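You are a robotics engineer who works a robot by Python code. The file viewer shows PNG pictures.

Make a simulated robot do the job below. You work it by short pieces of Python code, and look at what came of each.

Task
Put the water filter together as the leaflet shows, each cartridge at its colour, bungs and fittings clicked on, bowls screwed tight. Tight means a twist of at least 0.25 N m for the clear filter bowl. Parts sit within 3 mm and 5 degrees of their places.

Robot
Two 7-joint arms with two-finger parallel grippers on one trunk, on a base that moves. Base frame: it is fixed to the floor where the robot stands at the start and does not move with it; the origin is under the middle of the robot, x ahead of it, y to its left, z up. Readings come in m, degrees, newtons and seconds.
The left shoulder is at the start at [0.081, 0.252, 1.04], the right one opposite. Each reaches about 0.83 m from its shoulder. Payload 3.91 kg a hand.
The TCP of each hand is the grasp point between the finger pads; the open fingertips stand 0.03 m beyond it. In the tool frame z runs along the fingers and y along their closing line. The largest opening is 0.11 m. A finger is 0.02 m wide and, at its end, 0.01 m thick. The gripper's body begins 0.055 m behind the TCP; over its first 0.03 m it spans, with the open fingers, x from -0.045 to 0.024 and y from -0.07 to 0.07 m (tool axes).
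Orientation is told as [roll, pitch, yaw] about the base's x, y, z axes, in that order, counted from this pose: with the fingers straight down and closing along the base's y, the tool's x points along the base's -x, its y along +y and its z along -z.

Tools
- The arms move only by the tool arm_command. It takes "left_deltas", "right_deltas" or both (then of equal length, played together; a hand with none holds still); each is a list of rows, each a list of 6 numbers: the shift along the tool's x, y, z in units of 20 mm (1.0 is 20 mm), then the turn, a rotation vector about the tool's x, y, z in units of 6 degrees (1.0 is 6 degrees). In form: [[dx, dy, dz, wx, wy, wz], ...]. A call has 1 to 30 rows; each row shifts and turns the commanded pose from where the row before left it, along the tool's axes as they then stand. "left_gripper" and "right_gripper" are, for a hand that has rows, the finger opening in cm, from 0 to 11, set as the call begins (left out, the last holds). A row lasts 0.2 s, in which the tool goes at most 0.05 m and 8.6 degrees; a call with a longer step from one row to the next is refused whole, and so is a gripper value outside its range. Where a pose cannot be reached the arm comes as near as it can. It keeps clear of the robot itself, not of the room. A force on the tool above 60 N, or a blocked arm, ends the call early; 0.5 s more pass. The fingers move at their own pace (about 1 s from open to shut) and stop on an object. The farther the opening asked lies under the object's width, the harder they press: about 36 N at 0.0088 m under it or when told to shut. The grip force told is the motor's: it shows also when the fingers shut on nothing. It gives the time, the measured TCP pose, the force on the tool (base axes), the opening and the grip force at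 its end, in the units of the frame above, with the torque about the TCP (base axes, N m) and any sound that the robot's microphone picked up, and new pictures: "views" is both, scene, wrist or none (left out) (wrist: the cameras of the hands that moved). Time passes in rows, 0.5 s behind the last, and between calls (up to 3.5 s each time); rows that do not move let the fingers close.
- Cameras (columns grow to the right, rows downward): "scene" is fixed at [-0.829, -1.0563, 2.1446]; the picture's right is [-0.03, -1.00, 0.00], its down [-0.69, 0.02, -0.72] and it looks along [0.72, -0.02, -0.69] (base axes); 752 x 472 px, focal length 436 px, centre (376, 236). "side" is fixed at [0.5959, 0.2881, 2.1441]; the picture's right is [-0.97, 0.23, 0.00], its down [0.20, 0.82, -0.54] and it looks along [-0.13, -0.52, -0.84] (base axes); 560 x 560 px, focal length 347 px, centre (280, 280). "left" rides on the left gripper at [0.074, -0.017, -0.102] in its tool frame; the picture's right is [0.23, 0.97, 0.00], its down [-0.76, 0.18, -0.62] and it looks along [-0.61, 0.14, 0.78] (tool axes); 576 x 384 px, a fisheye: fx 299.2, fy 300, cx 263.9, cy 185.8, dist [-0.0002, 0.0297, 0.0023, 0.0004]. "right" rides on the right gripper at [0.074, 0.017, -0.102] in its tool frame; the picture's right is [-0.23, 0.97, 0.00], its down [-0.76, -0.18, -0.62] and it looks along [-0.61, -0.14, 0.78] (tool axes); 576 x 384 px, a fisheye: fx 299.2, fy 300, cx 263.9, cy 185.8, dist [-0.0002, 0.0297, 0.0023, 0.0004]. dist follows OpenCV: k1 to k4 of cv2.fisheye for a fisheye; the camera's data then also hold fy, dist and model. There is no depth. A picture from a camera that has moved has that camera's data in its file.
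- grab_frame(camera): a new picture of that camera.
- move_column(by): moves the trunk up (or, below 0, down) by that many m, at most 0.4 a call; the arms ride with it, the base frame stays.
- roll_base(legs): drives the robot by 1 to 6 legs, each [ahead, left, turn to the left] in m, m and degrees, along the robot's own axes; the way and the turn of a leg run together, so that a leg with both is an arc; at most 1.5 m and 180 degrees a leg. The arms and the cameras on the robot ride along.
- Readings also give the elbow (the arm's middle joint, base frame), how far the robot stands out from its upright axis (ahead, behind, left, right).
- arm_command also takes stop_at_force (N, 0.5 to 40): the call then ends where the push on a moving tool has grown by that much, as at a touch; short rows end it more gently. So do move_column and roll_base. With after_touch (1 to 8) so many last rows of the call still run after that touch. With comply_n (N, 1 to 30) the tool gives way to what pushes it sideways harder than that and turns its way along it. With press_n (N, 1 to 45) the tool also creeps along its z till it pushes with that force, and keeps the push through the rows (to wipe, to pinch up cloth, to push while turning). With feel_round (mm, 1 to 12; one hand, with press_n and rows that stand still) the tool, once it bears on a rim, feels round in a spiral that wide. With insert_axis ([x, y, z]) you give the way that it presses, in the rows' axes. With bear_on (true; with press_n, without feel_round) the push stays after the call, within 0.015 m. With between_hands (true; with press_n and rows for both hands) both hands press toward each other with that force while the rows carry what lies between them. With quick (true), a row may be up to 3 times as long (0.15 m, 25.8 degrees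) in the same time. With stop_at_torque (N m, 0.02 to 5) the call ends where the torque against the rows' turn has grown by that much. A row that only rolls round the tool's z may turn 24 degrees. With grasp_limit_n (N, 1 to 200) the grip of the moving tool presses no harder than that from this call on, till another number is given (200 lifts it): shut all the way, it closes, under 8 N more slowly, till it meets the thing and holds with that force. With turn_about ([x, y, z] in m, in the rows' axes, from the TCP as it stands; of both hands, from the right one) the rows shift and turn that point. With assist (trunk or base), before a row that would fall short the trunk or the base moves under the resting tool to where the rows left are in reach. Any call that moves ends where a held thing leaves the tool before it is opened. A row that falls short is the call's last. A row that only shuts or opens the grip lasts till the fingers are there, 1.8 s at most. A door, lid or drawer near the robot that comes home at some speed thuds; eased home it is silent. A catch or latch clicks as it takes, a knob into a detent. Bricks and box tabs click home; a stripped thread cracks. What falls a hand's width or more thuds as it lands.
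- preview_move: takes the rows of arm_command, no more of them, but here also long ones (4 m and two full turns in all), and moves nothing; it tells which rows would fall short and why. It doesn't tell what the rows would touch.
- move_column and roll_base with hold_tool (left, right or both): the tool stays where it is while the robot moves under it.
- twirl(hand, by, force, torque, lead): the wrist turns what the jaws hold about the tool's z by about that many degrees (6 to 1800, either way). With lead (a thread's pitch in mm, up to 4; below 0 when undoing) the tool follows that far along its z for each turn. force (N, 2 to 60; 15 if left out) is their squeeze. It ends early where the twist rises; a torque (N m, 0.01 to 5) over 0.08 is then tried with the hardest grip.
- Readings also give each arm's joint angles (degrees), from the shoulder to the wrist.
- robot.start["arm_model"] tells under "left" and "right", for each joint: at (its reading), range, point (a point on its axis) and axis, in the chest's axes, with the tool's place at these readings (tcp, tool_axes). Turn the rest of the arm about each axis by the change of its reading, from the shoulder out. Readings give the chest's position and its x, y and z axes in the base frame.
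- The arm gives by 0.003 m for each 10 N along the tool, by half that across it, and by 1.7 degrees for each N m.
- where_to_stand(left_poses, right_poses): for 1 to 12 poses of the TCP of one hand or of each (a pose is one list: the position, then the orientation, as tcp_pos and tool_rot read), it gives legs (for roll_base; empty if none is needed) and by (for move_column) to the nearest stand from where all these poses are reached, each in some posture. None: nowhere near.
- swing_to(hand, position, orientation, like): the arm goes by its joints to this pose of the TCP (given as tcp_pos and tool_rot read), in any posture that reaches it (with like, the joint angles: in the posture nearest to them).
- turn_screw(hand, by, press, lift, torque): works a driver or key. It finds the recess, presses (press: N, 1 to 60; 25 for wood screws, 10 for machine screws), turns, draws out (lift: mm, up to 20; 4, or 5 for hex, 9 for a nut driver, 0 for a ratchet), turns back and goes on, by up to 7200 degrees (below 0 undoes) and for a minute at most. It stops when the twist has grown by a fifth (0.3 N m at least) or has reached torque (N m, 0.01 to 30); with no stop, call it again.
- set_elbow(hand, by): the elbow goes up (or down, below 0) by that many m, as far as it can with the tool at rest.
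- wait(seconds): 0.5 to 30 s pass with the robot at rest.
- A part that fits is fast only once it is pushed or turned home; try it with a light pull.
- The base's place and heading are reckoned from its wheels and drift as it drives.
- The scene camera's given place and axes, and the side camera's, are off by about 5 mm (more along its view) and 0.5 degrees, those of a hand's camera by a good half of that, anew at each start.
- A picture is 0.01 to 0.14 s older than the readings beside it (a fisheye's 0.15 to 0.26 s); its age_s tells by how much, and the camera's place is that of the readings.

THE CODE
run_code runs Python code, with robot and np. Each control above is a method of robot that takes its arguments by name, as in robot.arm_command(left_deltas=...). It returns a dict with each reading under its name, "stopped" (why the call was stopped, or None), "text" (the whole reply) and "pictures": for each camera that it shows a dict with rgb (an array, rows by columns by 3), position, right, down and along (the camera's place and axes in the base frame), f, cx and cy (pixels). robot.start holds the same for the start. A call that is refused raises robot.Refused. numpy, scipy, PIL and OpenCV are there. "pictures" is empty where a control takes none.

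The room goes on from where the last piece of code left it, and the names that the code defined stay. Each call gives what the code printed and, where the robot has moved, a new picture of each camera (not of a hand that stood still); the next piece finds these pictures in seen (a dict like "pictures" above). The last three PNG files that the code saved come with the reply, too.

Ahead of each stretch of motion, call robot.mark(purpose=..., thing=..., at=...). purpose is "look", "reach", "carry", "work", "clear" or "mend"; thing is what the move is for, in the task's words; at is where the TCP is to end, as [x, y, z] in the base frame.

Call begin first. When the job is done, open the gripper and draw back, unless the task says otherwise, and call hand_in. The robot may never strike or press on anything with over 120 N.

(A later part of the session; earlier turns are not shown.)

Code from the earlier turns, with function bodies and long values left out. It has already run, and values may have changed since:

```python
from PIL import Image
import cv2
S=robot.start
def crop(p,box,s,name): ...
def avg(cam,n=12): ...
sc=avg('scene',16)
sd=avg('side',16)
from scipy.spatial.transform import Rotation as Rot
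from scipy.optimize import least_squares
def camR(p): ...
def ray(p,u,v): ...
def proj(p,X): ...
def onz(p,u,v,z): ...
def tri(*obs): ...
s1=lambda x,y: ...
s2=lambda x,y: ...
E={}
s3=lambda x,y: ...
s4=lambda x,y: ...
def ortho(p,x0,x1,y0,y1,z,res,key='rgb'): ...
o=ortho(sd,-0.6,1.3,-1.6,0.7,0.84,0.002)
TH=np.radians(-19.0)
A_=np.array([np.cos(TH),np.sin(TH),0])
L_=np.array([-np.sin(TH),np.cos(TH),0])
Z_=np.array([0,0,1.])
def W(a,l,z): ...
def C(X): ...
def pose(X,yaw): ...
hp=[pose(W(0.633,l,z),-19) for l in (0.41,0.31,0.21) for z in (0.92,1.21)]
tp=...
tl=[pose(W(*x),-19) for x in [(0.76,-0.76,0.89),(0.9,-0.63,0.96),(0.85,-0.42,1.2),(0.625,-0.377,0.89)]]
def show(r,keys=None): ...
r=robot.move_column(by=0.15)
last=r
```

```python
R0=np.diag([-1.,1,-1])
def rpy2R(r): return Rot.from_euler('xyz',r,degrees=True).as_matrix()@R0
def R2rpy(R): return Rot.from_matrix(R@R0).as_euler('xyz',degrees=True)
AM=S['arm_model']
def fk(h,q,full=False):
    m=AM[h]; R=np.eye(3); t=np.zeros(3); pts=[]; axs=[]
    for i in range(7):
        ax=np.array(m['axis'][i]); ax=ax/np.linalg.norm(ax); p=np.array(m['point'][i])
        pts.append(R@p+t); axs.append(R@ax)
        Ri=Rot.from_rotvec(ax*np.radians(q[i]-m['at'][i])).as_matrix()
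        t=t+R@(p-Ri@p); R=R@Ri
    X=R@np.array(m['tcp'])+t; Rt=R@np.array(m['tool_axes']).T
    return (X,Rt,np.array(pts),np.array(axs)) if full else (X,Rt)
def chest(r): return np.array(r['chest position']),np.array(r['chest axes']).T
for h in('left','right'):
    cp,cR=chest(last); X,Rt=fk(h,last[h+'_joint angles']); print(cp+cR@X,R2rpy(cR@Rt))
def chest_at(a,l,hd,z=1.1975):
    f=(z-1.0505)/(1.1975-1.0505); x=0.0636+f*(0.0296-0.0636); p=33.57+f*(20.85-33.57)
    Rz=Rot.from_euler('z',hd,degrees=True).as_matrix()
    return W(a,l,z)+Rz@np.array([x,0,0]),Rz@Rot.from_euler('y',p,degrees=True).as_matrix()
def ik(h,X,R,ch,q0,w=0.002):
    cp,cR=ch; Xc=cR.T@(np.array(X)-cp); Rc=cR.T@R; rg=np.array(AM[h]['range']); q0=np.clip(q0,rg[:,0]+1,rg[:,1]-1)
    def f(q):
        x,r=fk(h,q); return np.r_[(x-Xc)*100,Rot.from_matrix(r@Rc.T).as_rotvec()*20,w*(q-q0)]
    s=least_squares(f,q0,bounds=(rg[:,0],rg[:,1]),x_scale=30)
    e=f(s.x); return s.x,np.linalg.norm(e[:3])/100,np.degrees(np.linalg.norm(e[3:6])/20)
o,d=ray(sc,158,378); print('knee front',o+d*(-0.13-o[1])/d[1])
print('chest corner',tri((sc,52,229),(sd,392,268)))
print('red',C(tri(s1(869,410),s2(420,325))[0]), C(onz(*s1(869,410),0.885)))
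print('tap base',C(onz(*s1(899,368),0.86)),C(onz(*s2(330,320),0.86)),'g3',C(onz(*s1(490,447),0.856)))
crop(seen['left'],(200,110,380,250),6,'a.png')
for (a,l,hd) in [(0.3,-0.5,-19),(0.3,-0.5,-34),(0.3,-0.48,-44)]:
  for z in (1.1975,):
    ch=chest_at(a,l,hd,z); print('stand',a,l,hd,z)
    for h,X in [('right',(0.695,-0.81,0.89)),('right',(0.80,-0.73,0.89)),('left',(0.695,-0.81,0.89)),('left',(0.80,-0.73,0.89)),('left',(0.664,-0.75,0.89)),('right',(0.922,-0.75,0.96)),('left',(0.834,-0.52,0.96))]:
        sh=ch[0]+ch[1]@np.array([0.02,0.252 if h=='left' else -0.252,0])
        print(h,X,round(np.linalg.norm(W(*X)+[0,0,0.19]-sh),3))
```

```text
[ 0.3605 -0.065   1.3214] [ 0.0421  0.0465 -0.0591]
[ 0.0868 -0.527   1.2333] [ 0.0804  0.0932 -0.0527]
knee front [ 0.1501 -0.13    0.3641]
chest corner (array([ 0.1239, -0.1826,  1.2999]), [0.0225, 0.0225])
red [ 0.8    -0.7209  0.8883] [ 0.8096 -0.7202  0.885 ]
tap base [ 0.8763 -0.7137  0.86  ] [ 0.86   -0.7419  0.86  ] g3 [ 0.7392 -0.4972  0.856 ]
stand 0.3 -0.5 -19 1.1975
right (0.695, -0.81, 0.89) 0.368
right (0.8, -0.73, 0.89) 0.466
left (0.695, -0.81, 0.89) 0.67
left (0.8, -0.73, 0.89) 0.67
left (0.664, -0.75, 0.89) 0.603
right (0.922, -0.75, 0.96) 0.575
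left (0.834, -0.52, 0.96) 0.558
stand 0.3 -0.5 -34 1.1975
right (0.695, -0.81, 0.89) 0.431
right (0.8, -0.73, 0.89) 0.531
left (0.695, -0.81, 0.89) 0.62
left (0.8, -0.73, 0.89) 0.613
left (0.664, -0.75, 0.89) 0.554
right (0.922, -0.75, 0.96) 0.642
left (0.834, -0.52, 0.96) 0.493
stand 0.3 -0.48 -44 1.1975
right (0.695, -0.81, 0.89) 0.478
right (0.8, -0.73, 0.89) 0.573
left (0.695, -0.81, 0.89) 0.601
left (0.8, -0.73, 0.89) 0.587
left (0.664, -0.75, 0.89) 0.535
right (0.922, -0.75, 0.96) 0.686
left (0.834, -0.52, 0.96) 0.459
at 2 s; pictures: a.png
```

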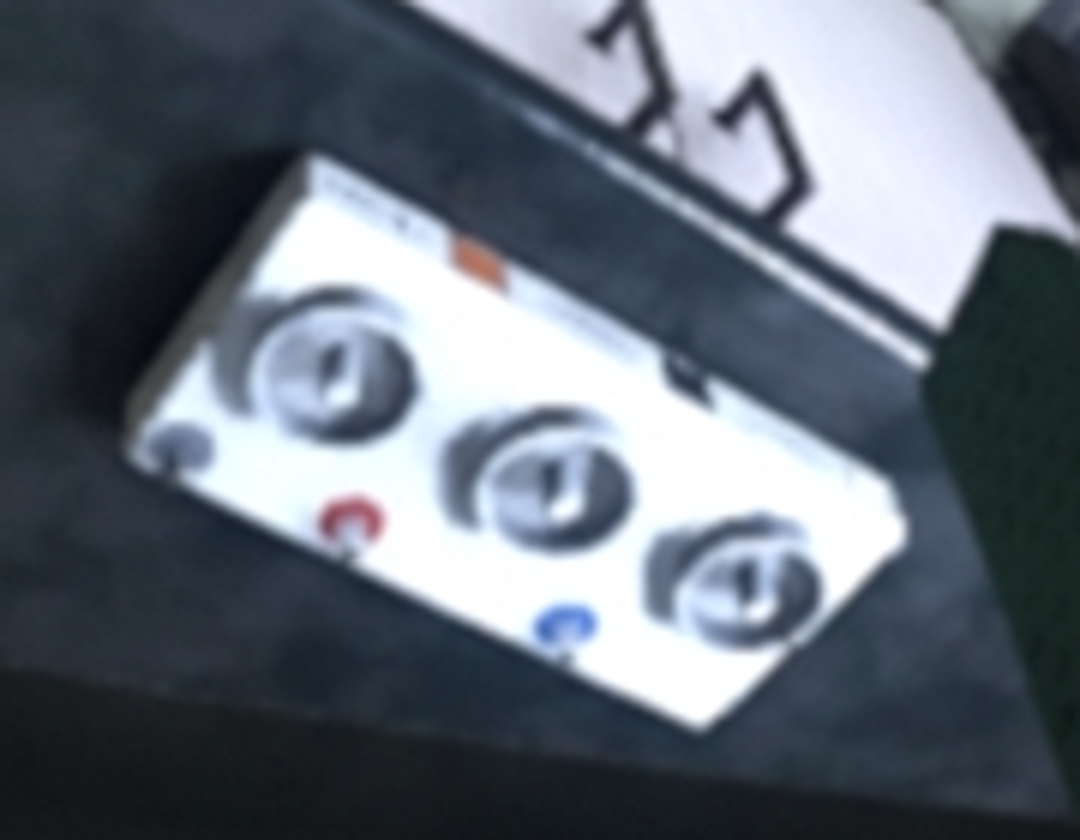

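```python
def leg_to(x,y,hd):
    x0,y0,h0=last['robot x, y, heading']; th=np.radians(hd-h0); h=np.radians(h0)
    d=np.array([[np.cos(h),np.sin(h)],[-np.sin(h),np.cos(h)]])@np.array([x-x0,y-y0])
    if abs(th)>1e-4:
        V=np.array([[np.sin(th),-(1-np.cos(th))],[1-np.cos(th),np.sin(th)]])/th; d=np.linalg.solve(V,d)
    return [float(d[0]),float(d[1]),float(hd-h0)]
def brief(r,hs=('left','right')):
    print('t',r.get('time_s'),'stopped:',r['stopped'],'base',r.get('robot x, y, heading'),'chest z',r.get('chest position',[0,0,0])[2])
    for h in hs:
        print(' ',h,'C',C(r[h+'_tcp_pos']),'rot',r[h+'_tool_rot'],'F',r[h+'_contact_force'],'T',r[h+'_torque'],'w',r[h+'_grip_width'],'gf',r[h+'_grip_force'],'q',r[h+'_joint angles'])
    known=set(S.keys())
    for k in r:
        if k not in known: print('  *',k,r[k])
def drive(a,l,hd=-19,**kw):
    global last
    X=W(a,l,0); lg=leg_to(X[0],X[1],hd); print('leg',lg)
    r=robot.roll_base(legs=[lg],**kw); last=r; brief(r); return r
r=drive(0.27,-0.48); print(r['text'])
```

```text
leg [0.18648329388965787, -0.5198131720373264, -19.2]
t 7.8 stopped: None base [0.0927, -0.5328, -18.8] chest z 1.1976
  left C [ 0.6239 -0.5366  1.3221] rot [0.0, 0.0, -19.1] F [-0.5, -0.6, -0.1] T [0.02, 0.0, -0.04] w 0.1097 gf 0.1 q [141.6, -2.9, -68.3, 73.6, -63.3, 115.2, -91.5]
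  right C [ 0.3502 -1.0007  1.234 ] rot [0.1, 0.0, -19.1] F [-0.1, -0.1, -0.6] T [0.02, 0.0, 0.01] w 0.11 gf 0.0 q [130.7, 17.9, 47.5, 122.2, 53.2, 107.5, 26.8]
time_s: 7.8
left_tcp_pos: [0.4152, -0.7105, 1.3221]
left_tool_rot: [0.0, 0.0, -19.1]
left_contact_force: [-0.5, -0.6, -0.1]
left_torque: [0.02, 0.0, -0.04]
left_grip_width: 0.1097
left_grip_force: 0.1
left_joint angles: [141.6, -2.9, -68.3, 73.6, -63.3, 115.2, -91.5]
left_elbow: [0.4715, -0.4425, 1.3679]
right_tcp_pos: [0.0053, -1.0602, 1.234]
right_tool_rot: [0.1, 0.0, -19.1]
right_contact_force: [-0.1, -0.1, -0.6]
right_torque: [0.02, 0.0, 0.01]
right_grip_width: 0.11
right_grip_force: 0.0
right_joint angles: [130.7, 17.9, 47.5, 122.2, 53.2, 107.5, 26.8]
right_elbow: [0.2877, -0.9937, 1.3143]
trunk travel left (down, up): [-0.449, 0.066]
robot x, y, heading: [0.0927, -0.5328, -18.8]
stands out: [0.419, 0.28, 0.312, 0.597]
chest position: [0.1237, -0.5422, 1.1976]
chest axes: [[0.8835, -0.3046, -0.3559], [0.326, 0.9454, 0.0002], [0.3364, -0.1162, 0.9345]]
at 8 s; pictures: scene, right, left, side
```

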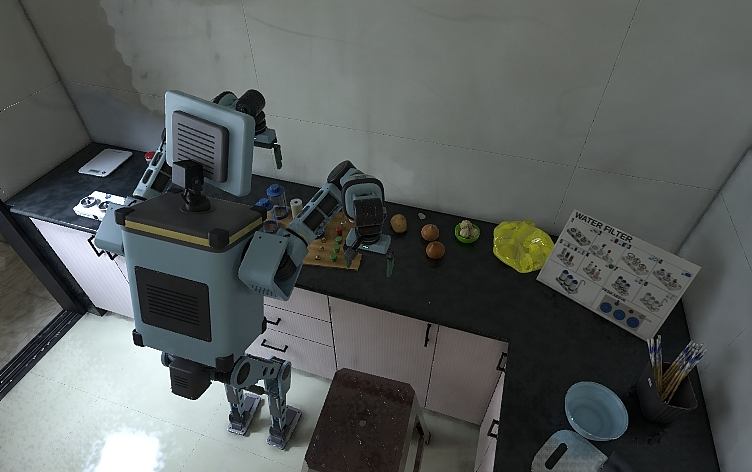

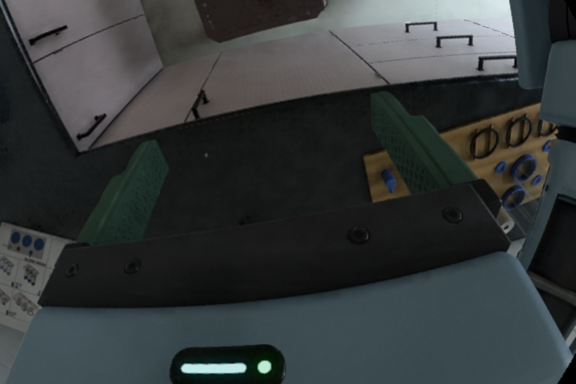

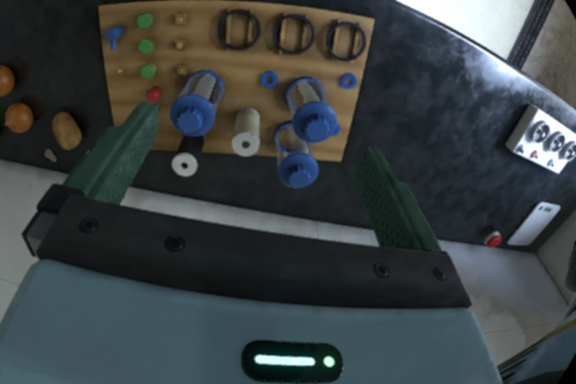

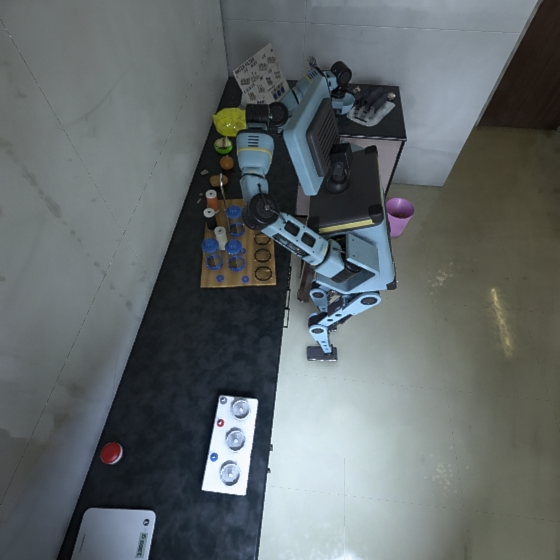

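```python
from scipy.spatial.transform import Slerp
VIEWS=[]  # (tag, hand, picture, tcp pos, tcp R)
def cur(h): return np.array(last[h+'_tcp_pos']),rpy2R(last[h+'_tool_rot'])
def Ryaw(y): return rpy2R([0,0,y])
def path_samples(p0,R_0,wps,v,w,n=None,blend=0.04):
    # polyline with rounded corners, eased in time
    Ps=[np.array(p0)]+[np.array(x[0],float) for x in wps]; Rs=[R_0]+[x[1] for x in wps]
    seg=[max(np.linalg.norm(Ps[i+1]-Ps[i])/v,np.degrees(Rot.from_matrix(Rs[i].T@Rs[i+1]).magnitude())/w,1e-3) for i in range(len(wps))]
    T=np.r_[0,np.cumsum(seg)]; tot=T[-1]
    if n is None: return int(np.ceil(tot+ (1.5 if tot>2 else 0.5)))
    sl=Slerp(T,Rot.from_matrix(np.array(Rs)))
    k=np.arange(n)+0.5; sp=np.minimum(1,np.minimum(k,n-k)/2.0+0.15); s=np.cumsum(sp); s=s/s[-1]*tot
    def pos(t): return np.array([np.interp(t,T,np.array(Ps)[:,j]) for j in range(3)])
    out=[]
    for t in s:
        t=min(t,tot); b=min(blend/v,t,tot-t)
        out.append((np.mean([pos(t+u*b) for u in np.linspace(-1,1,9)],0),sl(t).as_matrix()))
    return out
def to_rows(p,R,sm):
    rows=[]
    for p1,R1 in sm:
        rows.append([*(R.T@(p1-p)/0.02),*(np.degrees(Rot.from_matrix(R.T@R1).as_rotvec())/6)]); p,R=p1,R1
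    return [[float(x) for x in r] for r in rows]
def plan(left=None,right=None,v=0.04,w=7,blend=0.04):
    hs={h:x for h,x in(('left',left),('right',right)) if x}
    n=max(path_samples(*cur(h),x,v,w) for h,x in hs.items())
    while True:
        rows={h+'_deltas':to_rows(*cur(h),path_samples(*cur(h),x,v,w,n,blend)) for h,x in hs.items()}
        a=np.vstack(list(rows.values()))
        if np.linalg.norm(a[:,:3],axis=1).max()<2.45 and np.linalg.norm(a[:,3:],axis=1).max()<1.42: return rows
        n+=1
def go(left=None,right=None,v=0.04,w=7,blend=0.04,lg=None,rg=None,pre=False,hold=0,quiet=False,**kw):
    global last
    rows=plan(left,right,v,w,blend)
    for k in rows: rows[k]+= [[0]*6]*hold
    if pre:
        n=len(next(iter(rows.values()))); r=robot.preview_move(**{k:x[:30] for k,x in rows.items()}); print(n,'rows:',r['text']); return r
    n=len(next(iter(rows.values())))
    if lg is not None: kw['left_gripper']=lg
    if rg is not None: kw['right_gripper']=rg
    for i in range(0,n,30):
        r=robot.arm_command(**{k:x[i:i+30] for k,x in rows.items()},**kw); last=r
        if r['stopped']: break
    if not quiet: brief(r,[k[:-7] for k in rows])
    for h,x in(('left',left),('right',right)):
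        if x and not quiet: print('  err',h,(cur(h)[0]-x[-1][0])*1000,'mm',np.degrees(Rot.from_matrix(cur(h)[1]@x[-1][1].T).as_rotvec()).round(2))
    return r
STAND=[1]
def snap(h,tag,n=4):
    p=avg(h,n); p['tcp'],p['R']=cur(h); p['hand']=h; p['tag']=tag; p['stand']=STAND[0]; p['width']=last[h+'_grip_width']; V[tag]=p; return p
V={}
snap('left','L0'); snap('right','R0')
crop(V['L0'],(90,0,390,200),5,'a.png')
go(left=[(W(0.60,-0.27,1.15),Ryaw(-19))],right=[(W(0.66,-0.83,1.03),Ryaw(-19))],pre=True)
```

```text
12 rows: right hand would fall short: row 8, 9, 10, 11, 12 (row 8: the arm would meet the robot's body; short by 0.038 m and 0.0 degrees; another posture of the arm reaches the last pose; with assist the robot looks for a place from which the rows are in reach)
at 8 s; pictures: scene, side, a.png
```

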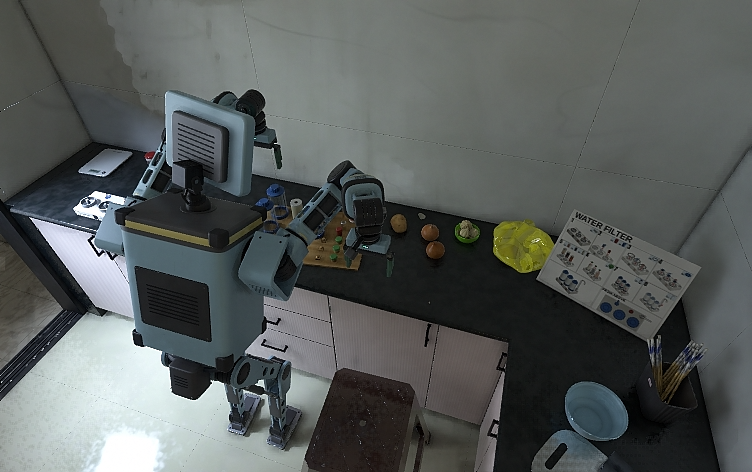

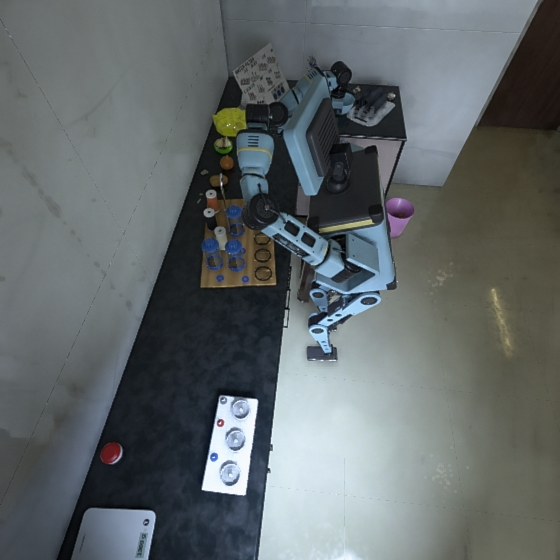

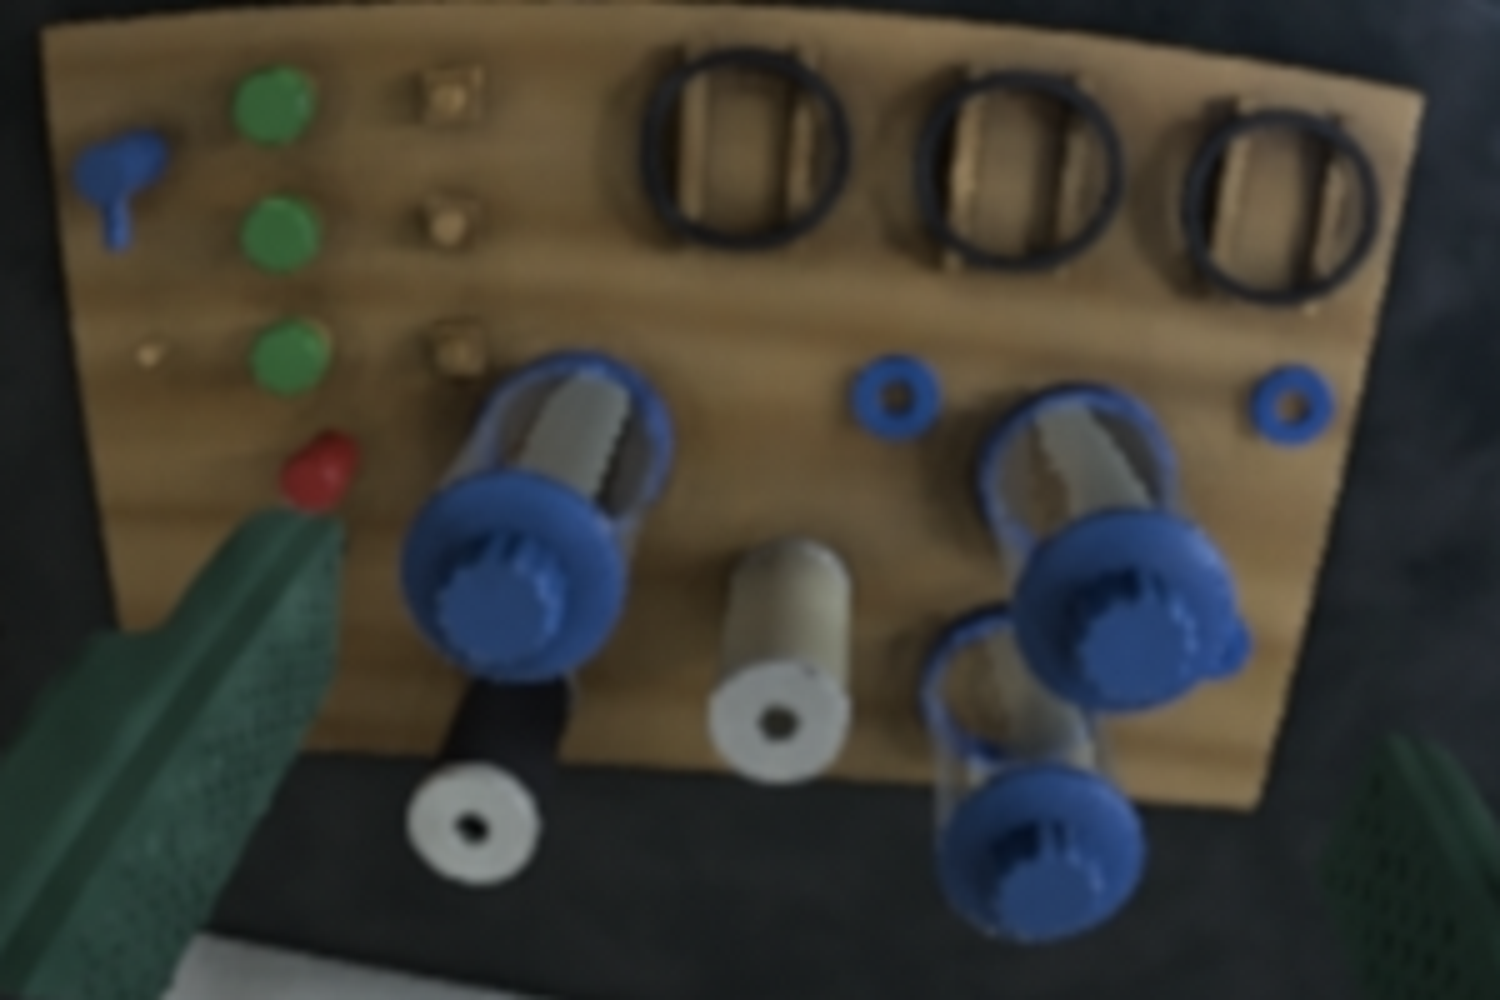

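```python
def sols(h,X,R,ch,n=40,seed=0):
    rng=np.random.default_rng(seed); rg=np.array(AM[h]['range']); out=[]
    for i in range(n):
        q0=rg[:,0]+rng.random(7)*(rg[:,1]-rg[:,0]); q,e,ea=ik(h,X,R,ch,q0,w=0.0005)
        if e<0.001 and ea<0.3:
            el=ch[0]+ch[1]@fk(h,q,True)[2][3]; m=np.min(np.minimum(q-rg[:,0],rg[:,1]-q)); out.append((m,q,C(el)))
    out.sort(key=lambda x:-x[0]); return out
ch=chest(last)
for h,X in [('right',W(0.67,-0.82,1.0)),('left',W(0.6,-0.27,1.15))]:
    print(h)
    for m,q,el in sols(h,X,Ryaw(-15),ch,30)[:14]: print(round(m,1),q.round(0),el.round(2))
```

```text
right
23.5 [ 114.   72.  -94.  120.  -89.   89. -135.] [ 0.44 -1.03  1.2 ]
13.7 [-12. 133.  14. 120. 113. -52.  37.] [ 0.46 -0.96  1.37]
12.6 [  79.   68.  -52.  120.  -96.  102. -136.] [ 0.45 -1.02  1.13]
5.7 [-60. 109.  80. 120.  91. -87.  45.] [ 0.44 -1.03  1.21]
4.4 [ -10.  143.    7.  120.  -58.   43. -149.] [ 0.47 -0.92  1.4 ]
0.0 [-66. 108.  86. 120.  90. -89.  45.] [ 0.44 -1.03  1.2 ]
0.0 [ 157.  -19.  147.  120. -123.  -42.  -68.] [ 0.55 -0.63  1.41]
0.0 [154. -23. 142. 120.  63.  48. 108.] [ 0.56 -0.61  1.39]
0.0 [  61.   59.  -29.  120. -103.  115. -138.] [ 0.45 -1.    1.07]
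0.0 [  61.   59.  -29.  120.   77. -115.   42.] [ 0.45 -1.    1.07]
0.0 [  61.   59.  -29.  120.   77. -115.   42.] [ 0.45 -1.    1.07]
0.0 [  61.   59.  -29.  120.   77. -115.   42.] [ 0.45 -1.    1.07]
0.0 [  61.   59.  -29.  120.   77. -115.   42.] [ 0.45 -1.    1.07]
0.0 [ 154.  -23.  142.  120. -117.  -47.  -72.] [ 0.56 -0.61  1.39]
left
14.5 [ -26.  130.   72.  130.  -59.   86. -102.] [0.49 0.02 1.35]
14.5 [-31. 129.  78. 130. 119. -90.  80.] [0.5  0.02 1.33]
12.0 [126.  51. -76. 130. -66. 103. -94.] [0.53 0.02 1.26]
6.0 [ -1. 141.  43. 130. 133. -68.  64.] [ 0.43 -0.03  1.43]
2.8 [113.  48. -61. 130. -68. 112. -90.] [0.56 0.01 1.21]
0.0 [  5. 147.  35. 130. 139. -63.  58.] [ 0.42 -0.05  1.46]
0.0 [ 109.   46.  -57.  130.  111. -115.   92.] [0.56 0.   1.2 ]
0.0 [109.  46. -57. 130. -69. 115. -88.] [0.56 0.   1.2 ]
0.0 [ 109.   46.  -57.  130.  111. -115.   92.] [0.56 0.   1.2 ]
0.0 [ 109.   46.  -57.  130.  111. -115.   92.] [0.56 0.   1.2 ]
0.0 [ -66.  132.  118.  130.  112. -111.   90.] [0.55 0.01 1.22]
at 8 s; pictures: none, as the robot has not moved
```

```python
Xt=W(0.63,-0.86,1.12)
q0=np.array(last['right_joint angles'])
for like in ([114,72,-94,120,-89,89,-135],[114,72,-94,120,91,-89,45]):
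    q,e,ea=ik('right',Xt,Ryaw(-10),ch,np.array(like,float)); print(q.round(0),e,ea)
    for s in np.linspace(0,1,7):
        X,R,pts,_=fk('right',q0+(q-q0)*s,True); print('  ',C(ch[0]+ch[1]@X).round(2),'z',C((ch[1]@R)[:,2]).round(2),'elbow',C(ch[0]+ch[1]@pts[3]).round(2))
```

```text
[ 126.   79.  -84.  122.  -76.  106. -144.] 2.3855033785213734e-06 0.0005014347284811964
   [ 0.35 -1.    1.23] z [ 0.  0. -1.] elbow [ 0.6  -0.85  1.31]
   [ 0.28 -0.91  1.3 ] z [-0.24  0.11 -0.96] elbow [ 0.57 -0.89  1.31]
   [ 0.29 -0.8   1.35] z [-0.31  0.3  -0.9 ] elbow [ 0.55 -0.93  1.3 ]
   [ 0.38 -0.72  1.36] z [-0.21  0.45 -0.87] elbow [ 0.52 -0.97  1.29]
   [ 0.5  -0.71  1.32] z [-0.05  0.44 -0.9 ] elbow [ 0.49 -1.    1.27]
   [ 0.59 -0.76  1.24] z [ 0.05  0.27 -0.96] elbow [ 0.45 -1.03  1.24]
   [ 0.63 -0.86  1.12] z [ 0. -0. -1.] elbow [ 0.4  -1.05  1.22]
[ 126.   79.  -84.  121.  104. -106.   36.] 2.384983849279678e-06 0.0005024143199169347
   [ 0.35 -1.    1.23] z [ 0.  0. -1.] elbow [ 0.6  -0.85  1.31]
   [ 0.2  -1.01  1.37] z [-0.69 -0.42 -0.6 ] elbow [ 0.57 -0.89  1.31]
   [ 0.17 -0.88  1.57] z [-0.96 -0.09  0.25] elbow [ 0.55 -0.93  1.3 ]
   [ 0.34 -0.7   1.67] z [-0.4   0.57  0.72] elbow [ 0.52 -0.97  1.29]
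   [ 0.6  -0.63  1.56] z [0.48 0.81 0.33] elbow [ 0.49 -1.    1.27]
   [ 0.72 -0.72  1.31] z [ 0.69  0.47 -0.55] elbow [ 0.45 -1.03  1.24]
   [ 0.63 -0.86  1.12] z [ 0. -0. -1.] elbow [ 0.4  -1.05  1.22]
at 8 s; pictures: none, as the robot has not moved
```

```python
robot.mark(purpose='reach',thing='blue elbow fitting',at=[float(x) for x in W(0.695,-0.81,0.90)])
go(left=[(W(0.61,-0.27,1.14),Ryaw(-19))],v=0.045)
Xt=W(0.65,-0.83,1.07)
q,e,ea=ik('right',Xt,Ryaw(-12),chest(last),np.array([120,75,-88,120,-80,98,-140.])); print(q)
r=robot.swing_to(hand='right',position=[float(x) for x in Xt],orientation=[0,0,-12],like=[float(x) for x in q]); last=r; brief(r)
snap('left','L1'); snap('right','R1')
crop(V['R1'],(130,0,480,230),4,'a.png')
```

```text
t 9.9 stopped: None base [0.0927, -0.5329, -18.8] chest z 1.2005
  left C [ 0.6093 -0.2691  1.1406] rot [-0.1, 0.0, -19.2] F [-0.1, 0.0, 0.7] T [0.02, 0.03, 0.0] w 0.1097 gf 0.0 q [128.8, 51.8, -82.8, 128.8, -67.5, 99.3, -100.6]
  * left joints allow a turn about the tool's z of [70.0, -280.0]
  err left [-0.3629  1.0866  0.6   ] mm [-0.09  0.03 -0.2 ]
[ 120.0475   74.6657  -88.1978  122.456   -81.9413   97.8752 -138.6344]
t 16.9 stopped: None base [0.0927, -0.5329, -18.8] chest z 1.1982
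  left C [ 0.6095 -0.2696  1.1408] rot [0.0, 0.0, -19.1] F [-0.3, -0.9, -0.1] T [-0.03, -0.03, 0.02] w 0.1097 gf 0.0 q [130.2, 51.7, -83.8, 128.7, -67.0, 98.9, -100.7]
  right C [ 0.6492 -0.83    1.07  ] rot [0.0, 0.1, -11.9] F [0.2, 0.2, 0.3] T [0.01, 0.01, -0.02] w 0.11 gf 0.0 q [117.0, 74.4, -84.1, 122.5, -82.2, 99.1, -138.3]
at 17 s; pictures: scene, right, left, side, a.png
```

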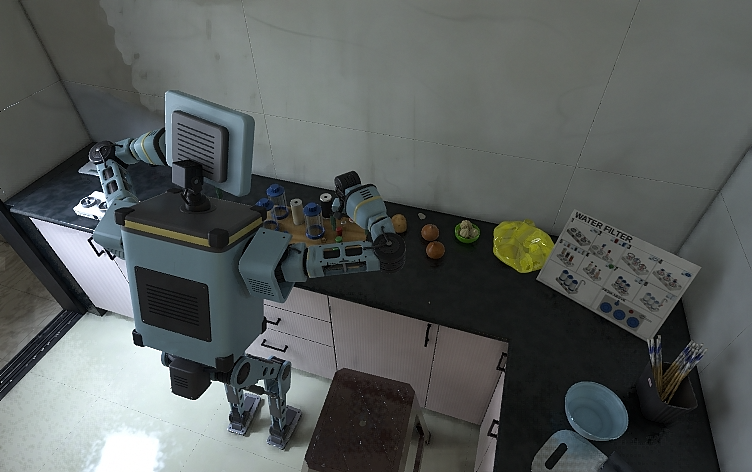

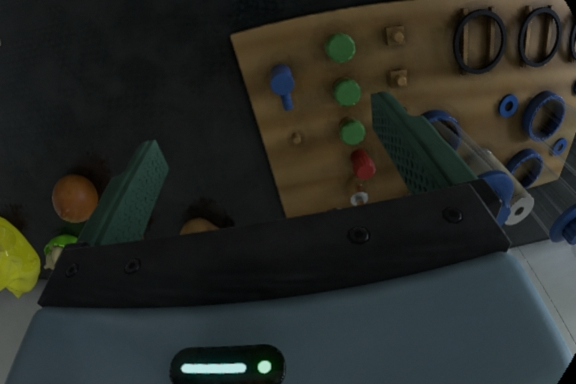

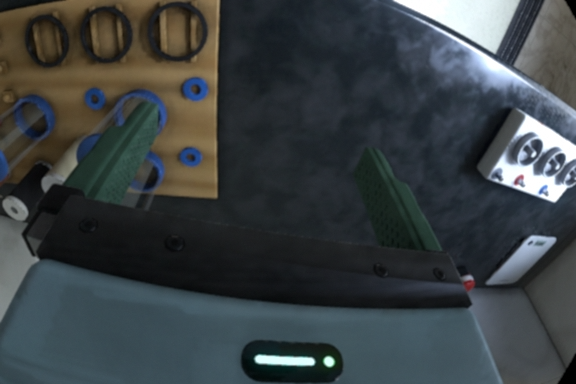

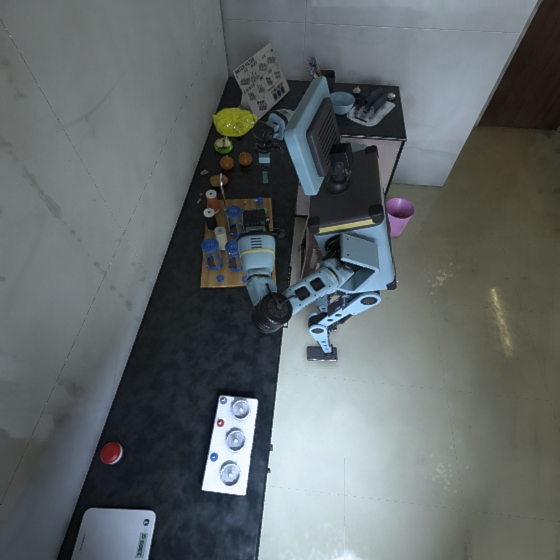

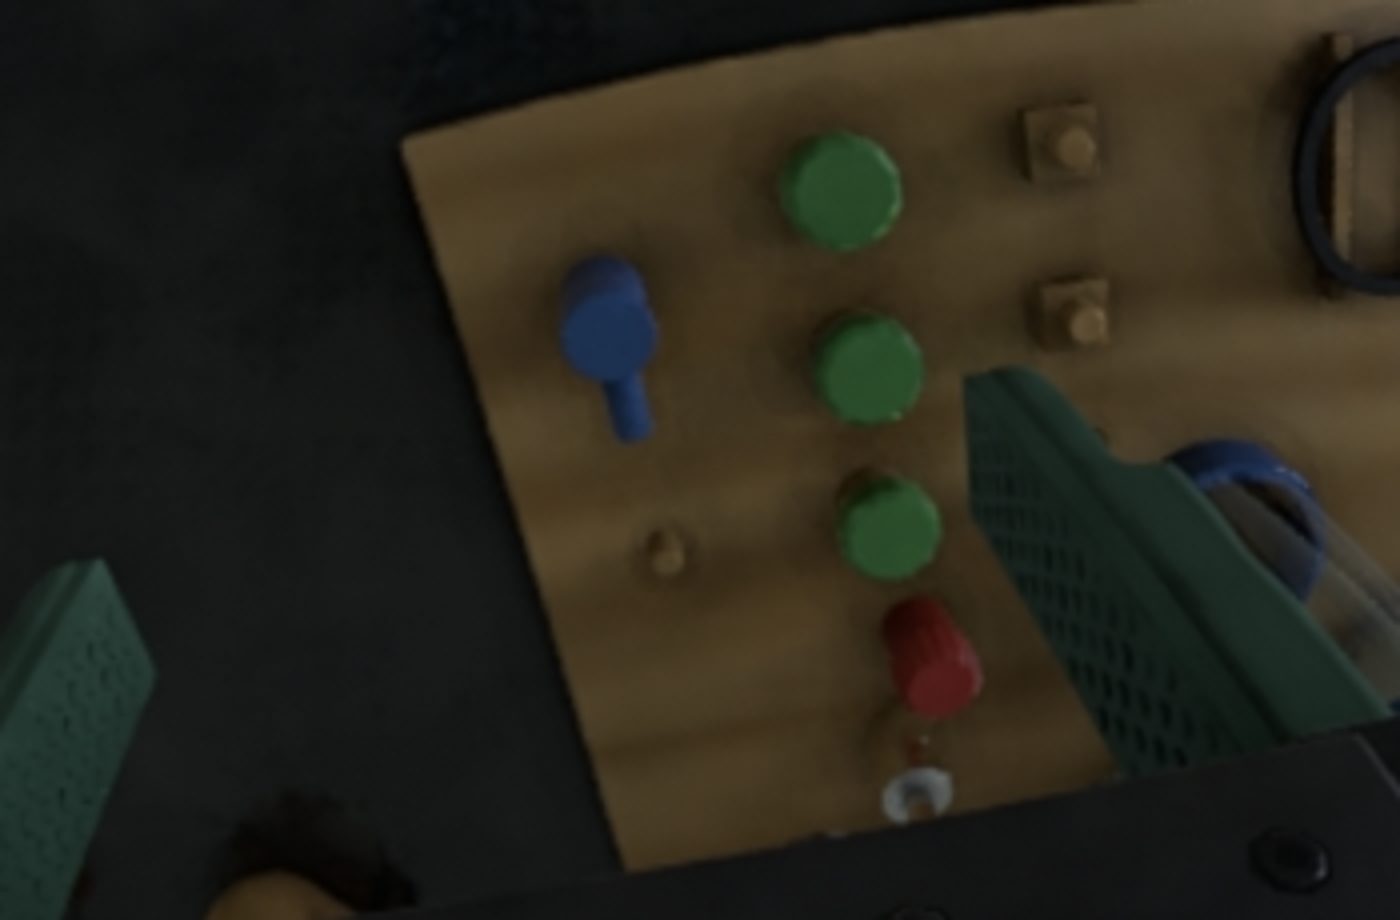

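```python
def zoom(p,c,half,s,marks=(),gain=1.0,grid=True):
    hx,hy=(half,half) if np.isscalar(half) else half
    x0,y0=int(round(c[0]-hx)),int(round(c[1]-hy))
    src=p['rgbf'] if 'rgbf' in p else p['rgb'].astype(float)
    M=np.array([[s,0,-x0*s],[0,s,-y0*s]],float)   # pixel centre (u,v) -> ((u-x0)*s,(v-y0)*s)
    im=cv2.warpAffine(src,M,(int(2*hx*s),int(2*hy*s)),flags=cv2.INTER_CUBIC)
    im=np.ascontiguousarray((255*np.clip(im*gain/255,0,1)**0.8).astype(np.uint8))
    if grid:
        st=10 if s>=5 else 20
        for u in range((x0//st+1)*st,x0+int(2*hx),st):
            cv2.line(im,(int((u-x0)*s),0),(int((u-x0)*s),8),(255,255,0),1); cv2.putText(im,str(u),(int((u-x0)*s)-12,20),0,0.38,(255,255,0),1)
        for v in range((y0//st+1)*st,y0+int(2*hy),st):
            cv2.line(im,(0,int((v-y0)*s)),(8,int((v-y0)*s)),(255,255,0),1); cv2.putText(im,str(v),(10,int((v-y0)*s)+4),0,0.38,(255,255,0),1)
    for m in marks:
        m=np.atleast_2d(m); q=((m-[x0,y0])*s)
        if len(m)==1: cv2.drawMarker(im,tuple(int(round(x)) for x in q[0]),(255,0,255),cv2.MARKER_CROSS,9,1)
        else:
            for z in q: cv2.circle(im,tuple(int(round(x)) for x in z),1,(255,0,255),-1)
    return im
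def tile(ims,name,cols=None):
    cols=cols or len(ims); h=max(i.shape[0] for i in ims); w=max(i.shape[1] for i in ims); rows=-(-len(ims)//cols)
    o=np.zeros((rows*(h+4),cols*(w+4),3),np.uint8)
    for k,i in enumerate(ims): o[(k//cols)*(h+4):(k//cols)*(h+4)+i.shape[0],(k%cols)*(w+4):(k%cols)*(w+4)+i.shape[1]]=i
    Image.fromarray(o).save(name)
def toolpts(p,pts): return p['tcp']+np.atleast_2d(pts)@p['R'].T
ims=[]
for tag in('R0','L0'):
    p=V[tag]; w=p['width']/2
    print(tag,p['R'].T@(p['position']-p['tcp']),camR(p)@p['R'])
    for sg in(-1,1):
        uv=proj(p,toolpts(p,[[0.01,sg*w,0.03],[-0.01,sg*w,0.03],[0.01,sg*(w+0.01),0.03],[0.01,sg*w,0],[-0.01,sg*w,0]])); print(uv)
        ims.append(zoom(p,uv[:2].mean(0)+[sg*8,12],42,8,marks=list(uv),gain=1.8))
tile(ims,'a.png',2)
```

```text
R0 [ 0.0739  0.0197 -0.1026] [[-0.227   0.9739  0.0013]
 [-0.7623 -0.1768 -0.6226]
 [-0.6062 -0.1424  0.7825]]
[[156.0416 147.4064]
 [170.2567 176.4033]
 [140.6735 151.4643]
 [137.8186 181.6215]
 [156.1263 212.7088]]
[[364.1664 103.8283]
 [366.1599 138.409 ]
 [383.0983 100.8873]
 [384.4571 133.1722]
 [384.183  172.0341]]
L0 [ 0.0753 -0.0179 -0.1025] [[ 0.2282  0.9736 -0.0004]
 [-0.7618  0.1783 -0.6229]
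 [-0.6064  0.1425  0.7824]]
[[160.507  105.5919]
 [158.7336 139.891 ]
 [141.7475 102.6515]
 [139.7696 135.1787]
 [140.3597 173.5946]]
[[367.851  148.8241]
 [353.7582 177.7372]
 [383.3483 152.868 ]
 [385.3905 183.3106]
 [367.2673 214.2497]]
at 17 s; pictures: a.png
```

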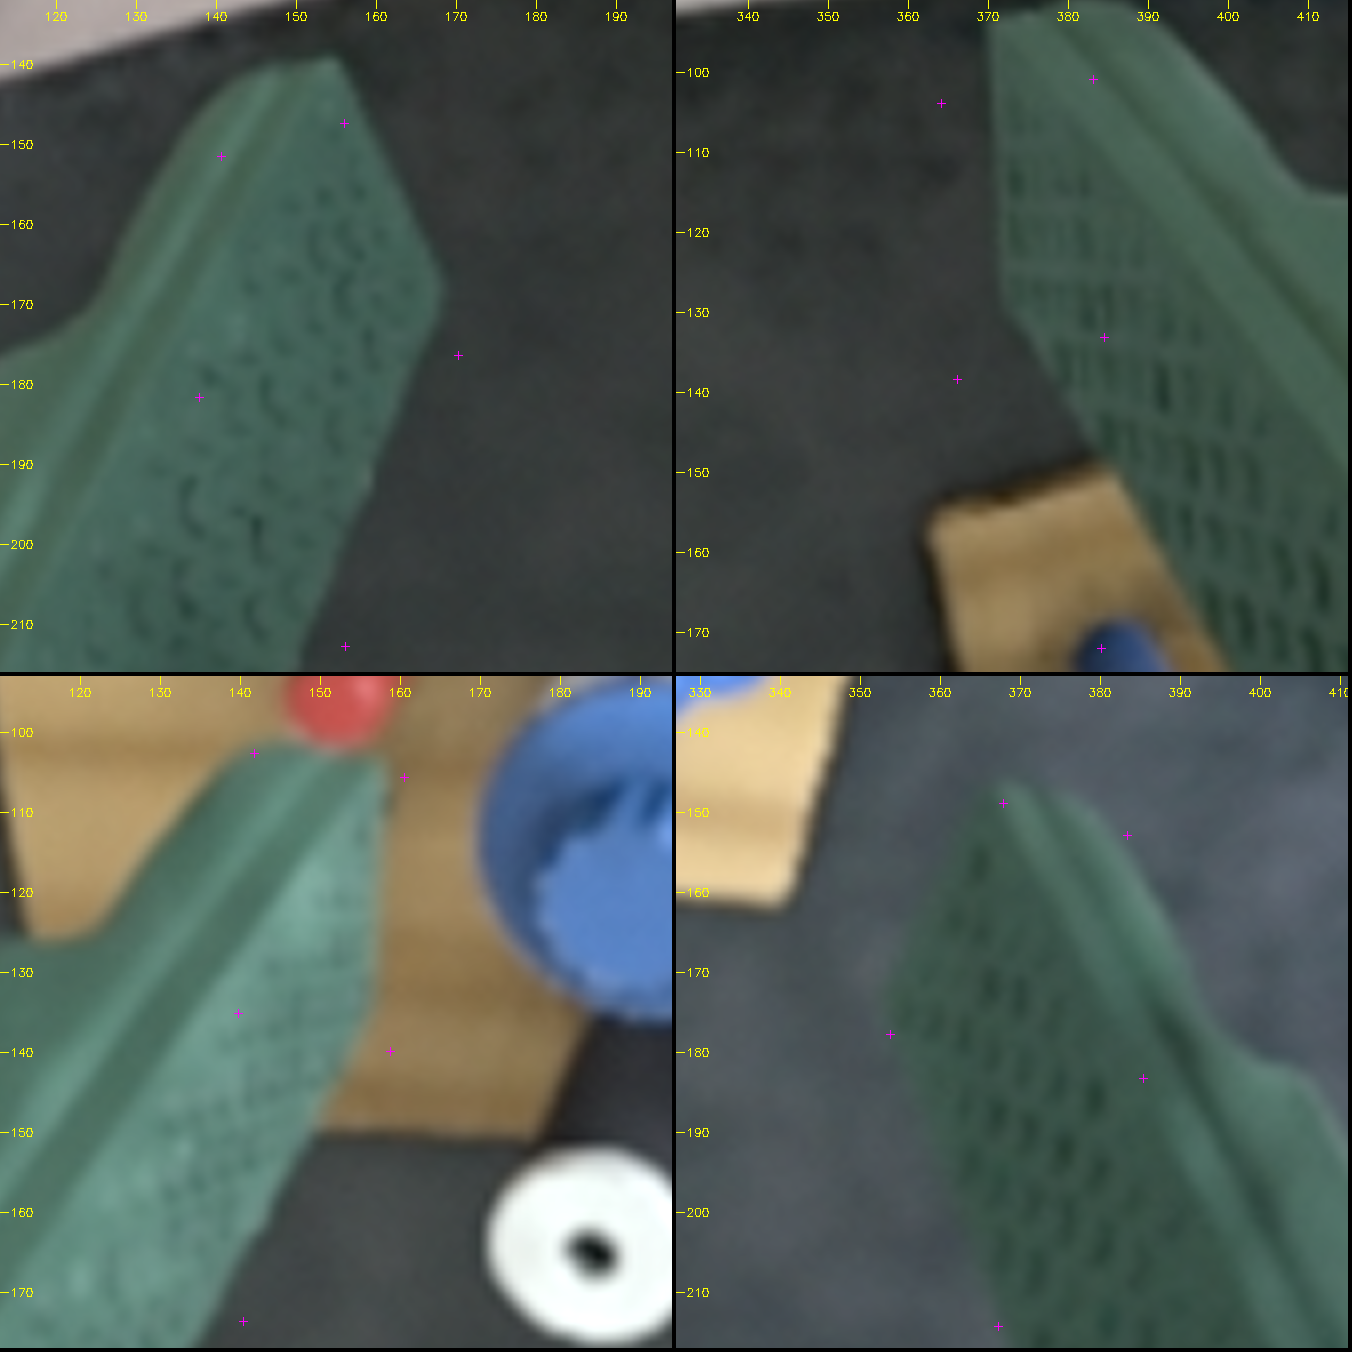

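```python
for tag,p in V.items(): print(tag,p['R'].T@(p['position']-p['tcp']),(camR(p)@p['R']).ravel())
for h in('left','right'):
    p=seen[h]; X,R=cur(h); print(h,R.T@(p['position']-X))
    cp,cR=chest(last); x,rr=fk(h,last[h+'_joint angles']); print('fk-tcp',cp+cR@x-X)
print(last['text'])
f=robot.grab_frame(camera='right'); print(f['taken'],{k:v for k,v in f['pictures']['right'].items() if k!='rgb'})
```

```text
L0 [ 0.0753 -0.0179 -0.1025] [ 0.2282  0.9736 -0.0004 -0.7618  0.1783 -0.6229 -0.6064  0.1425  0.7824]
R0 [ 0.0739  0.0197 -0.1026] [-0.227   0.9739  0.0013 -0.7623 -0.1768 -0.6226 -0.6062 -0.1424  0.7825]
L1 [ 0.0731 -0.0171 -0.101 ] [ 0.2275  0.9738 -0.0003 -0.7616  0.1777 -0.6232 -0.6068  0.142   0.7821]
R1 [ 0.0728  0.0176 -0.1009] [-0.227   0.9739  0.0008 -0.7598 -0.1767 -0.6256 -0.6091 -0.1425  0.7801]
left [ 0.0731 -0.0171 -0.101 ]
fk-tcp [-0.0002  0.0004 -0.0015]
right [ 0.0728  0.0176 -0.1009]
fk-tcp [ 0.0012  0.0005 -0.0002]
time_s: 16.9
left_tcp_pos: [0.4885, -0.4533, 1.1408]
left_tool_rot: [0.0, 0.0, -19.1]
left_contact_force: [-0.3, -0.9, -0.1]
left_torque: [-0.03, -0.03, 0.02]
left_grip_width: 0.1097
left_grip_force: 0.0
left_joint angles: [130.2, 51.7, -83.8, 128.7, -67.0, 98.9, -100.7]
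left_elbow: [0.5084, -0.1506, 1.272]
right_tcp_pos: [0.3436, -0.9961, 1.07]
right_tool_rot: [0.0, 0.1, -11.9]
right_contact_force: [0.2, 0.2, 0.3]
right_torque: [0.01, 0.01, -0.02]
right_grip_width: 0.11
right_grip_force: 0.0
right_joint angles: [117.0, 74.4, -84.1, 122.5, -82.2, 99.1, -138.3]
right_elbow: [0.0648, -1.1215, 1.2062]
trunk travel left (down, up): [-0.449, 0.066]
robot x, y, heading: [0.0927, -0.5329, -18.8]
stands out: [0.439, 0.28, 0.561, 0.633]
chest position: [0.1227, -0.5419, 1.1982]
chest axes: [[0.884, -0.3049, -0.3543], [0.3261, 0.9453, 0.0], [0.335, -0.1156, 0.9351]]
 {'position': array([ 0.2762, -0.9639,  1.171 ]), 'right': array([ 0.423 ,  0.9062, -0.0012]), 'down': array([ 0.7081, -0.3298,  0.6243]), 'along': array([ 0.5653, -0.2648, -0.7812]), 'f': 299.2, 'cx': 263.9, 'cy': 185.8, 'fy': 300.0, 'dist': array([-0.0002,  0.0297,  0.0023,  0.0004]), 'model': 'fisheye', 'age_s': 0.215}
at 17 s; pictures: none, as the robot has not moved
```

```python
def rest(t=0.5):
    global last
    last=robot.wait(seconds=t); return last
for i in range(2):
    rest()
    for h in('left','right'):
        p=robot.grab_frame(camera=h)['pictures'][h]; X,R=cur(h); cp,cR=chest(last); x,rr=fk(h,last[h+'_joint angles'])
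        print(h,X,last[h+'_tool_rot'],p['position'],R.T@(p['position']-X),'fk-tcp',cp+cR@x-X)
```

```text
left [ 0.4885 -0.4533  1.141 ] [0.0, 0.0, -19.1] [ 0.4138 -0.4454  1.2419] [ 0.0732 -0.017  -0.1009] fk-tcp [-0.0002  0.0004 -0.0017]
right [ 0.3435 -0.9961  1.0702] [-0.1, 0.1, -12.0] [ 0.2761 -0.9637  1.1711] [ 0.0728  0.0175 -0.1008] fk-tcp [ 0.001   0.0003 -0.0004]
left [ 0.4885 -0.4533  1.141 ] [0.0, 0.0, -19.1] [ 0.4138 -0.4454  1.2419] [ 0.0732 -0.017  -0.1009] fk-tcp [-0.0002  0.0005 -0.0017]
right [ 0.3435 -0.9961  1.0702] [-0.1, 0.1, -12.0] [ 0.2761 -0.9637  1.1711] [ 0.0728  0.0175 -0.1008] fk-tcp [ 0.0013  0.0006 -0.0004]
at 18 s; pictures: scene, side
```

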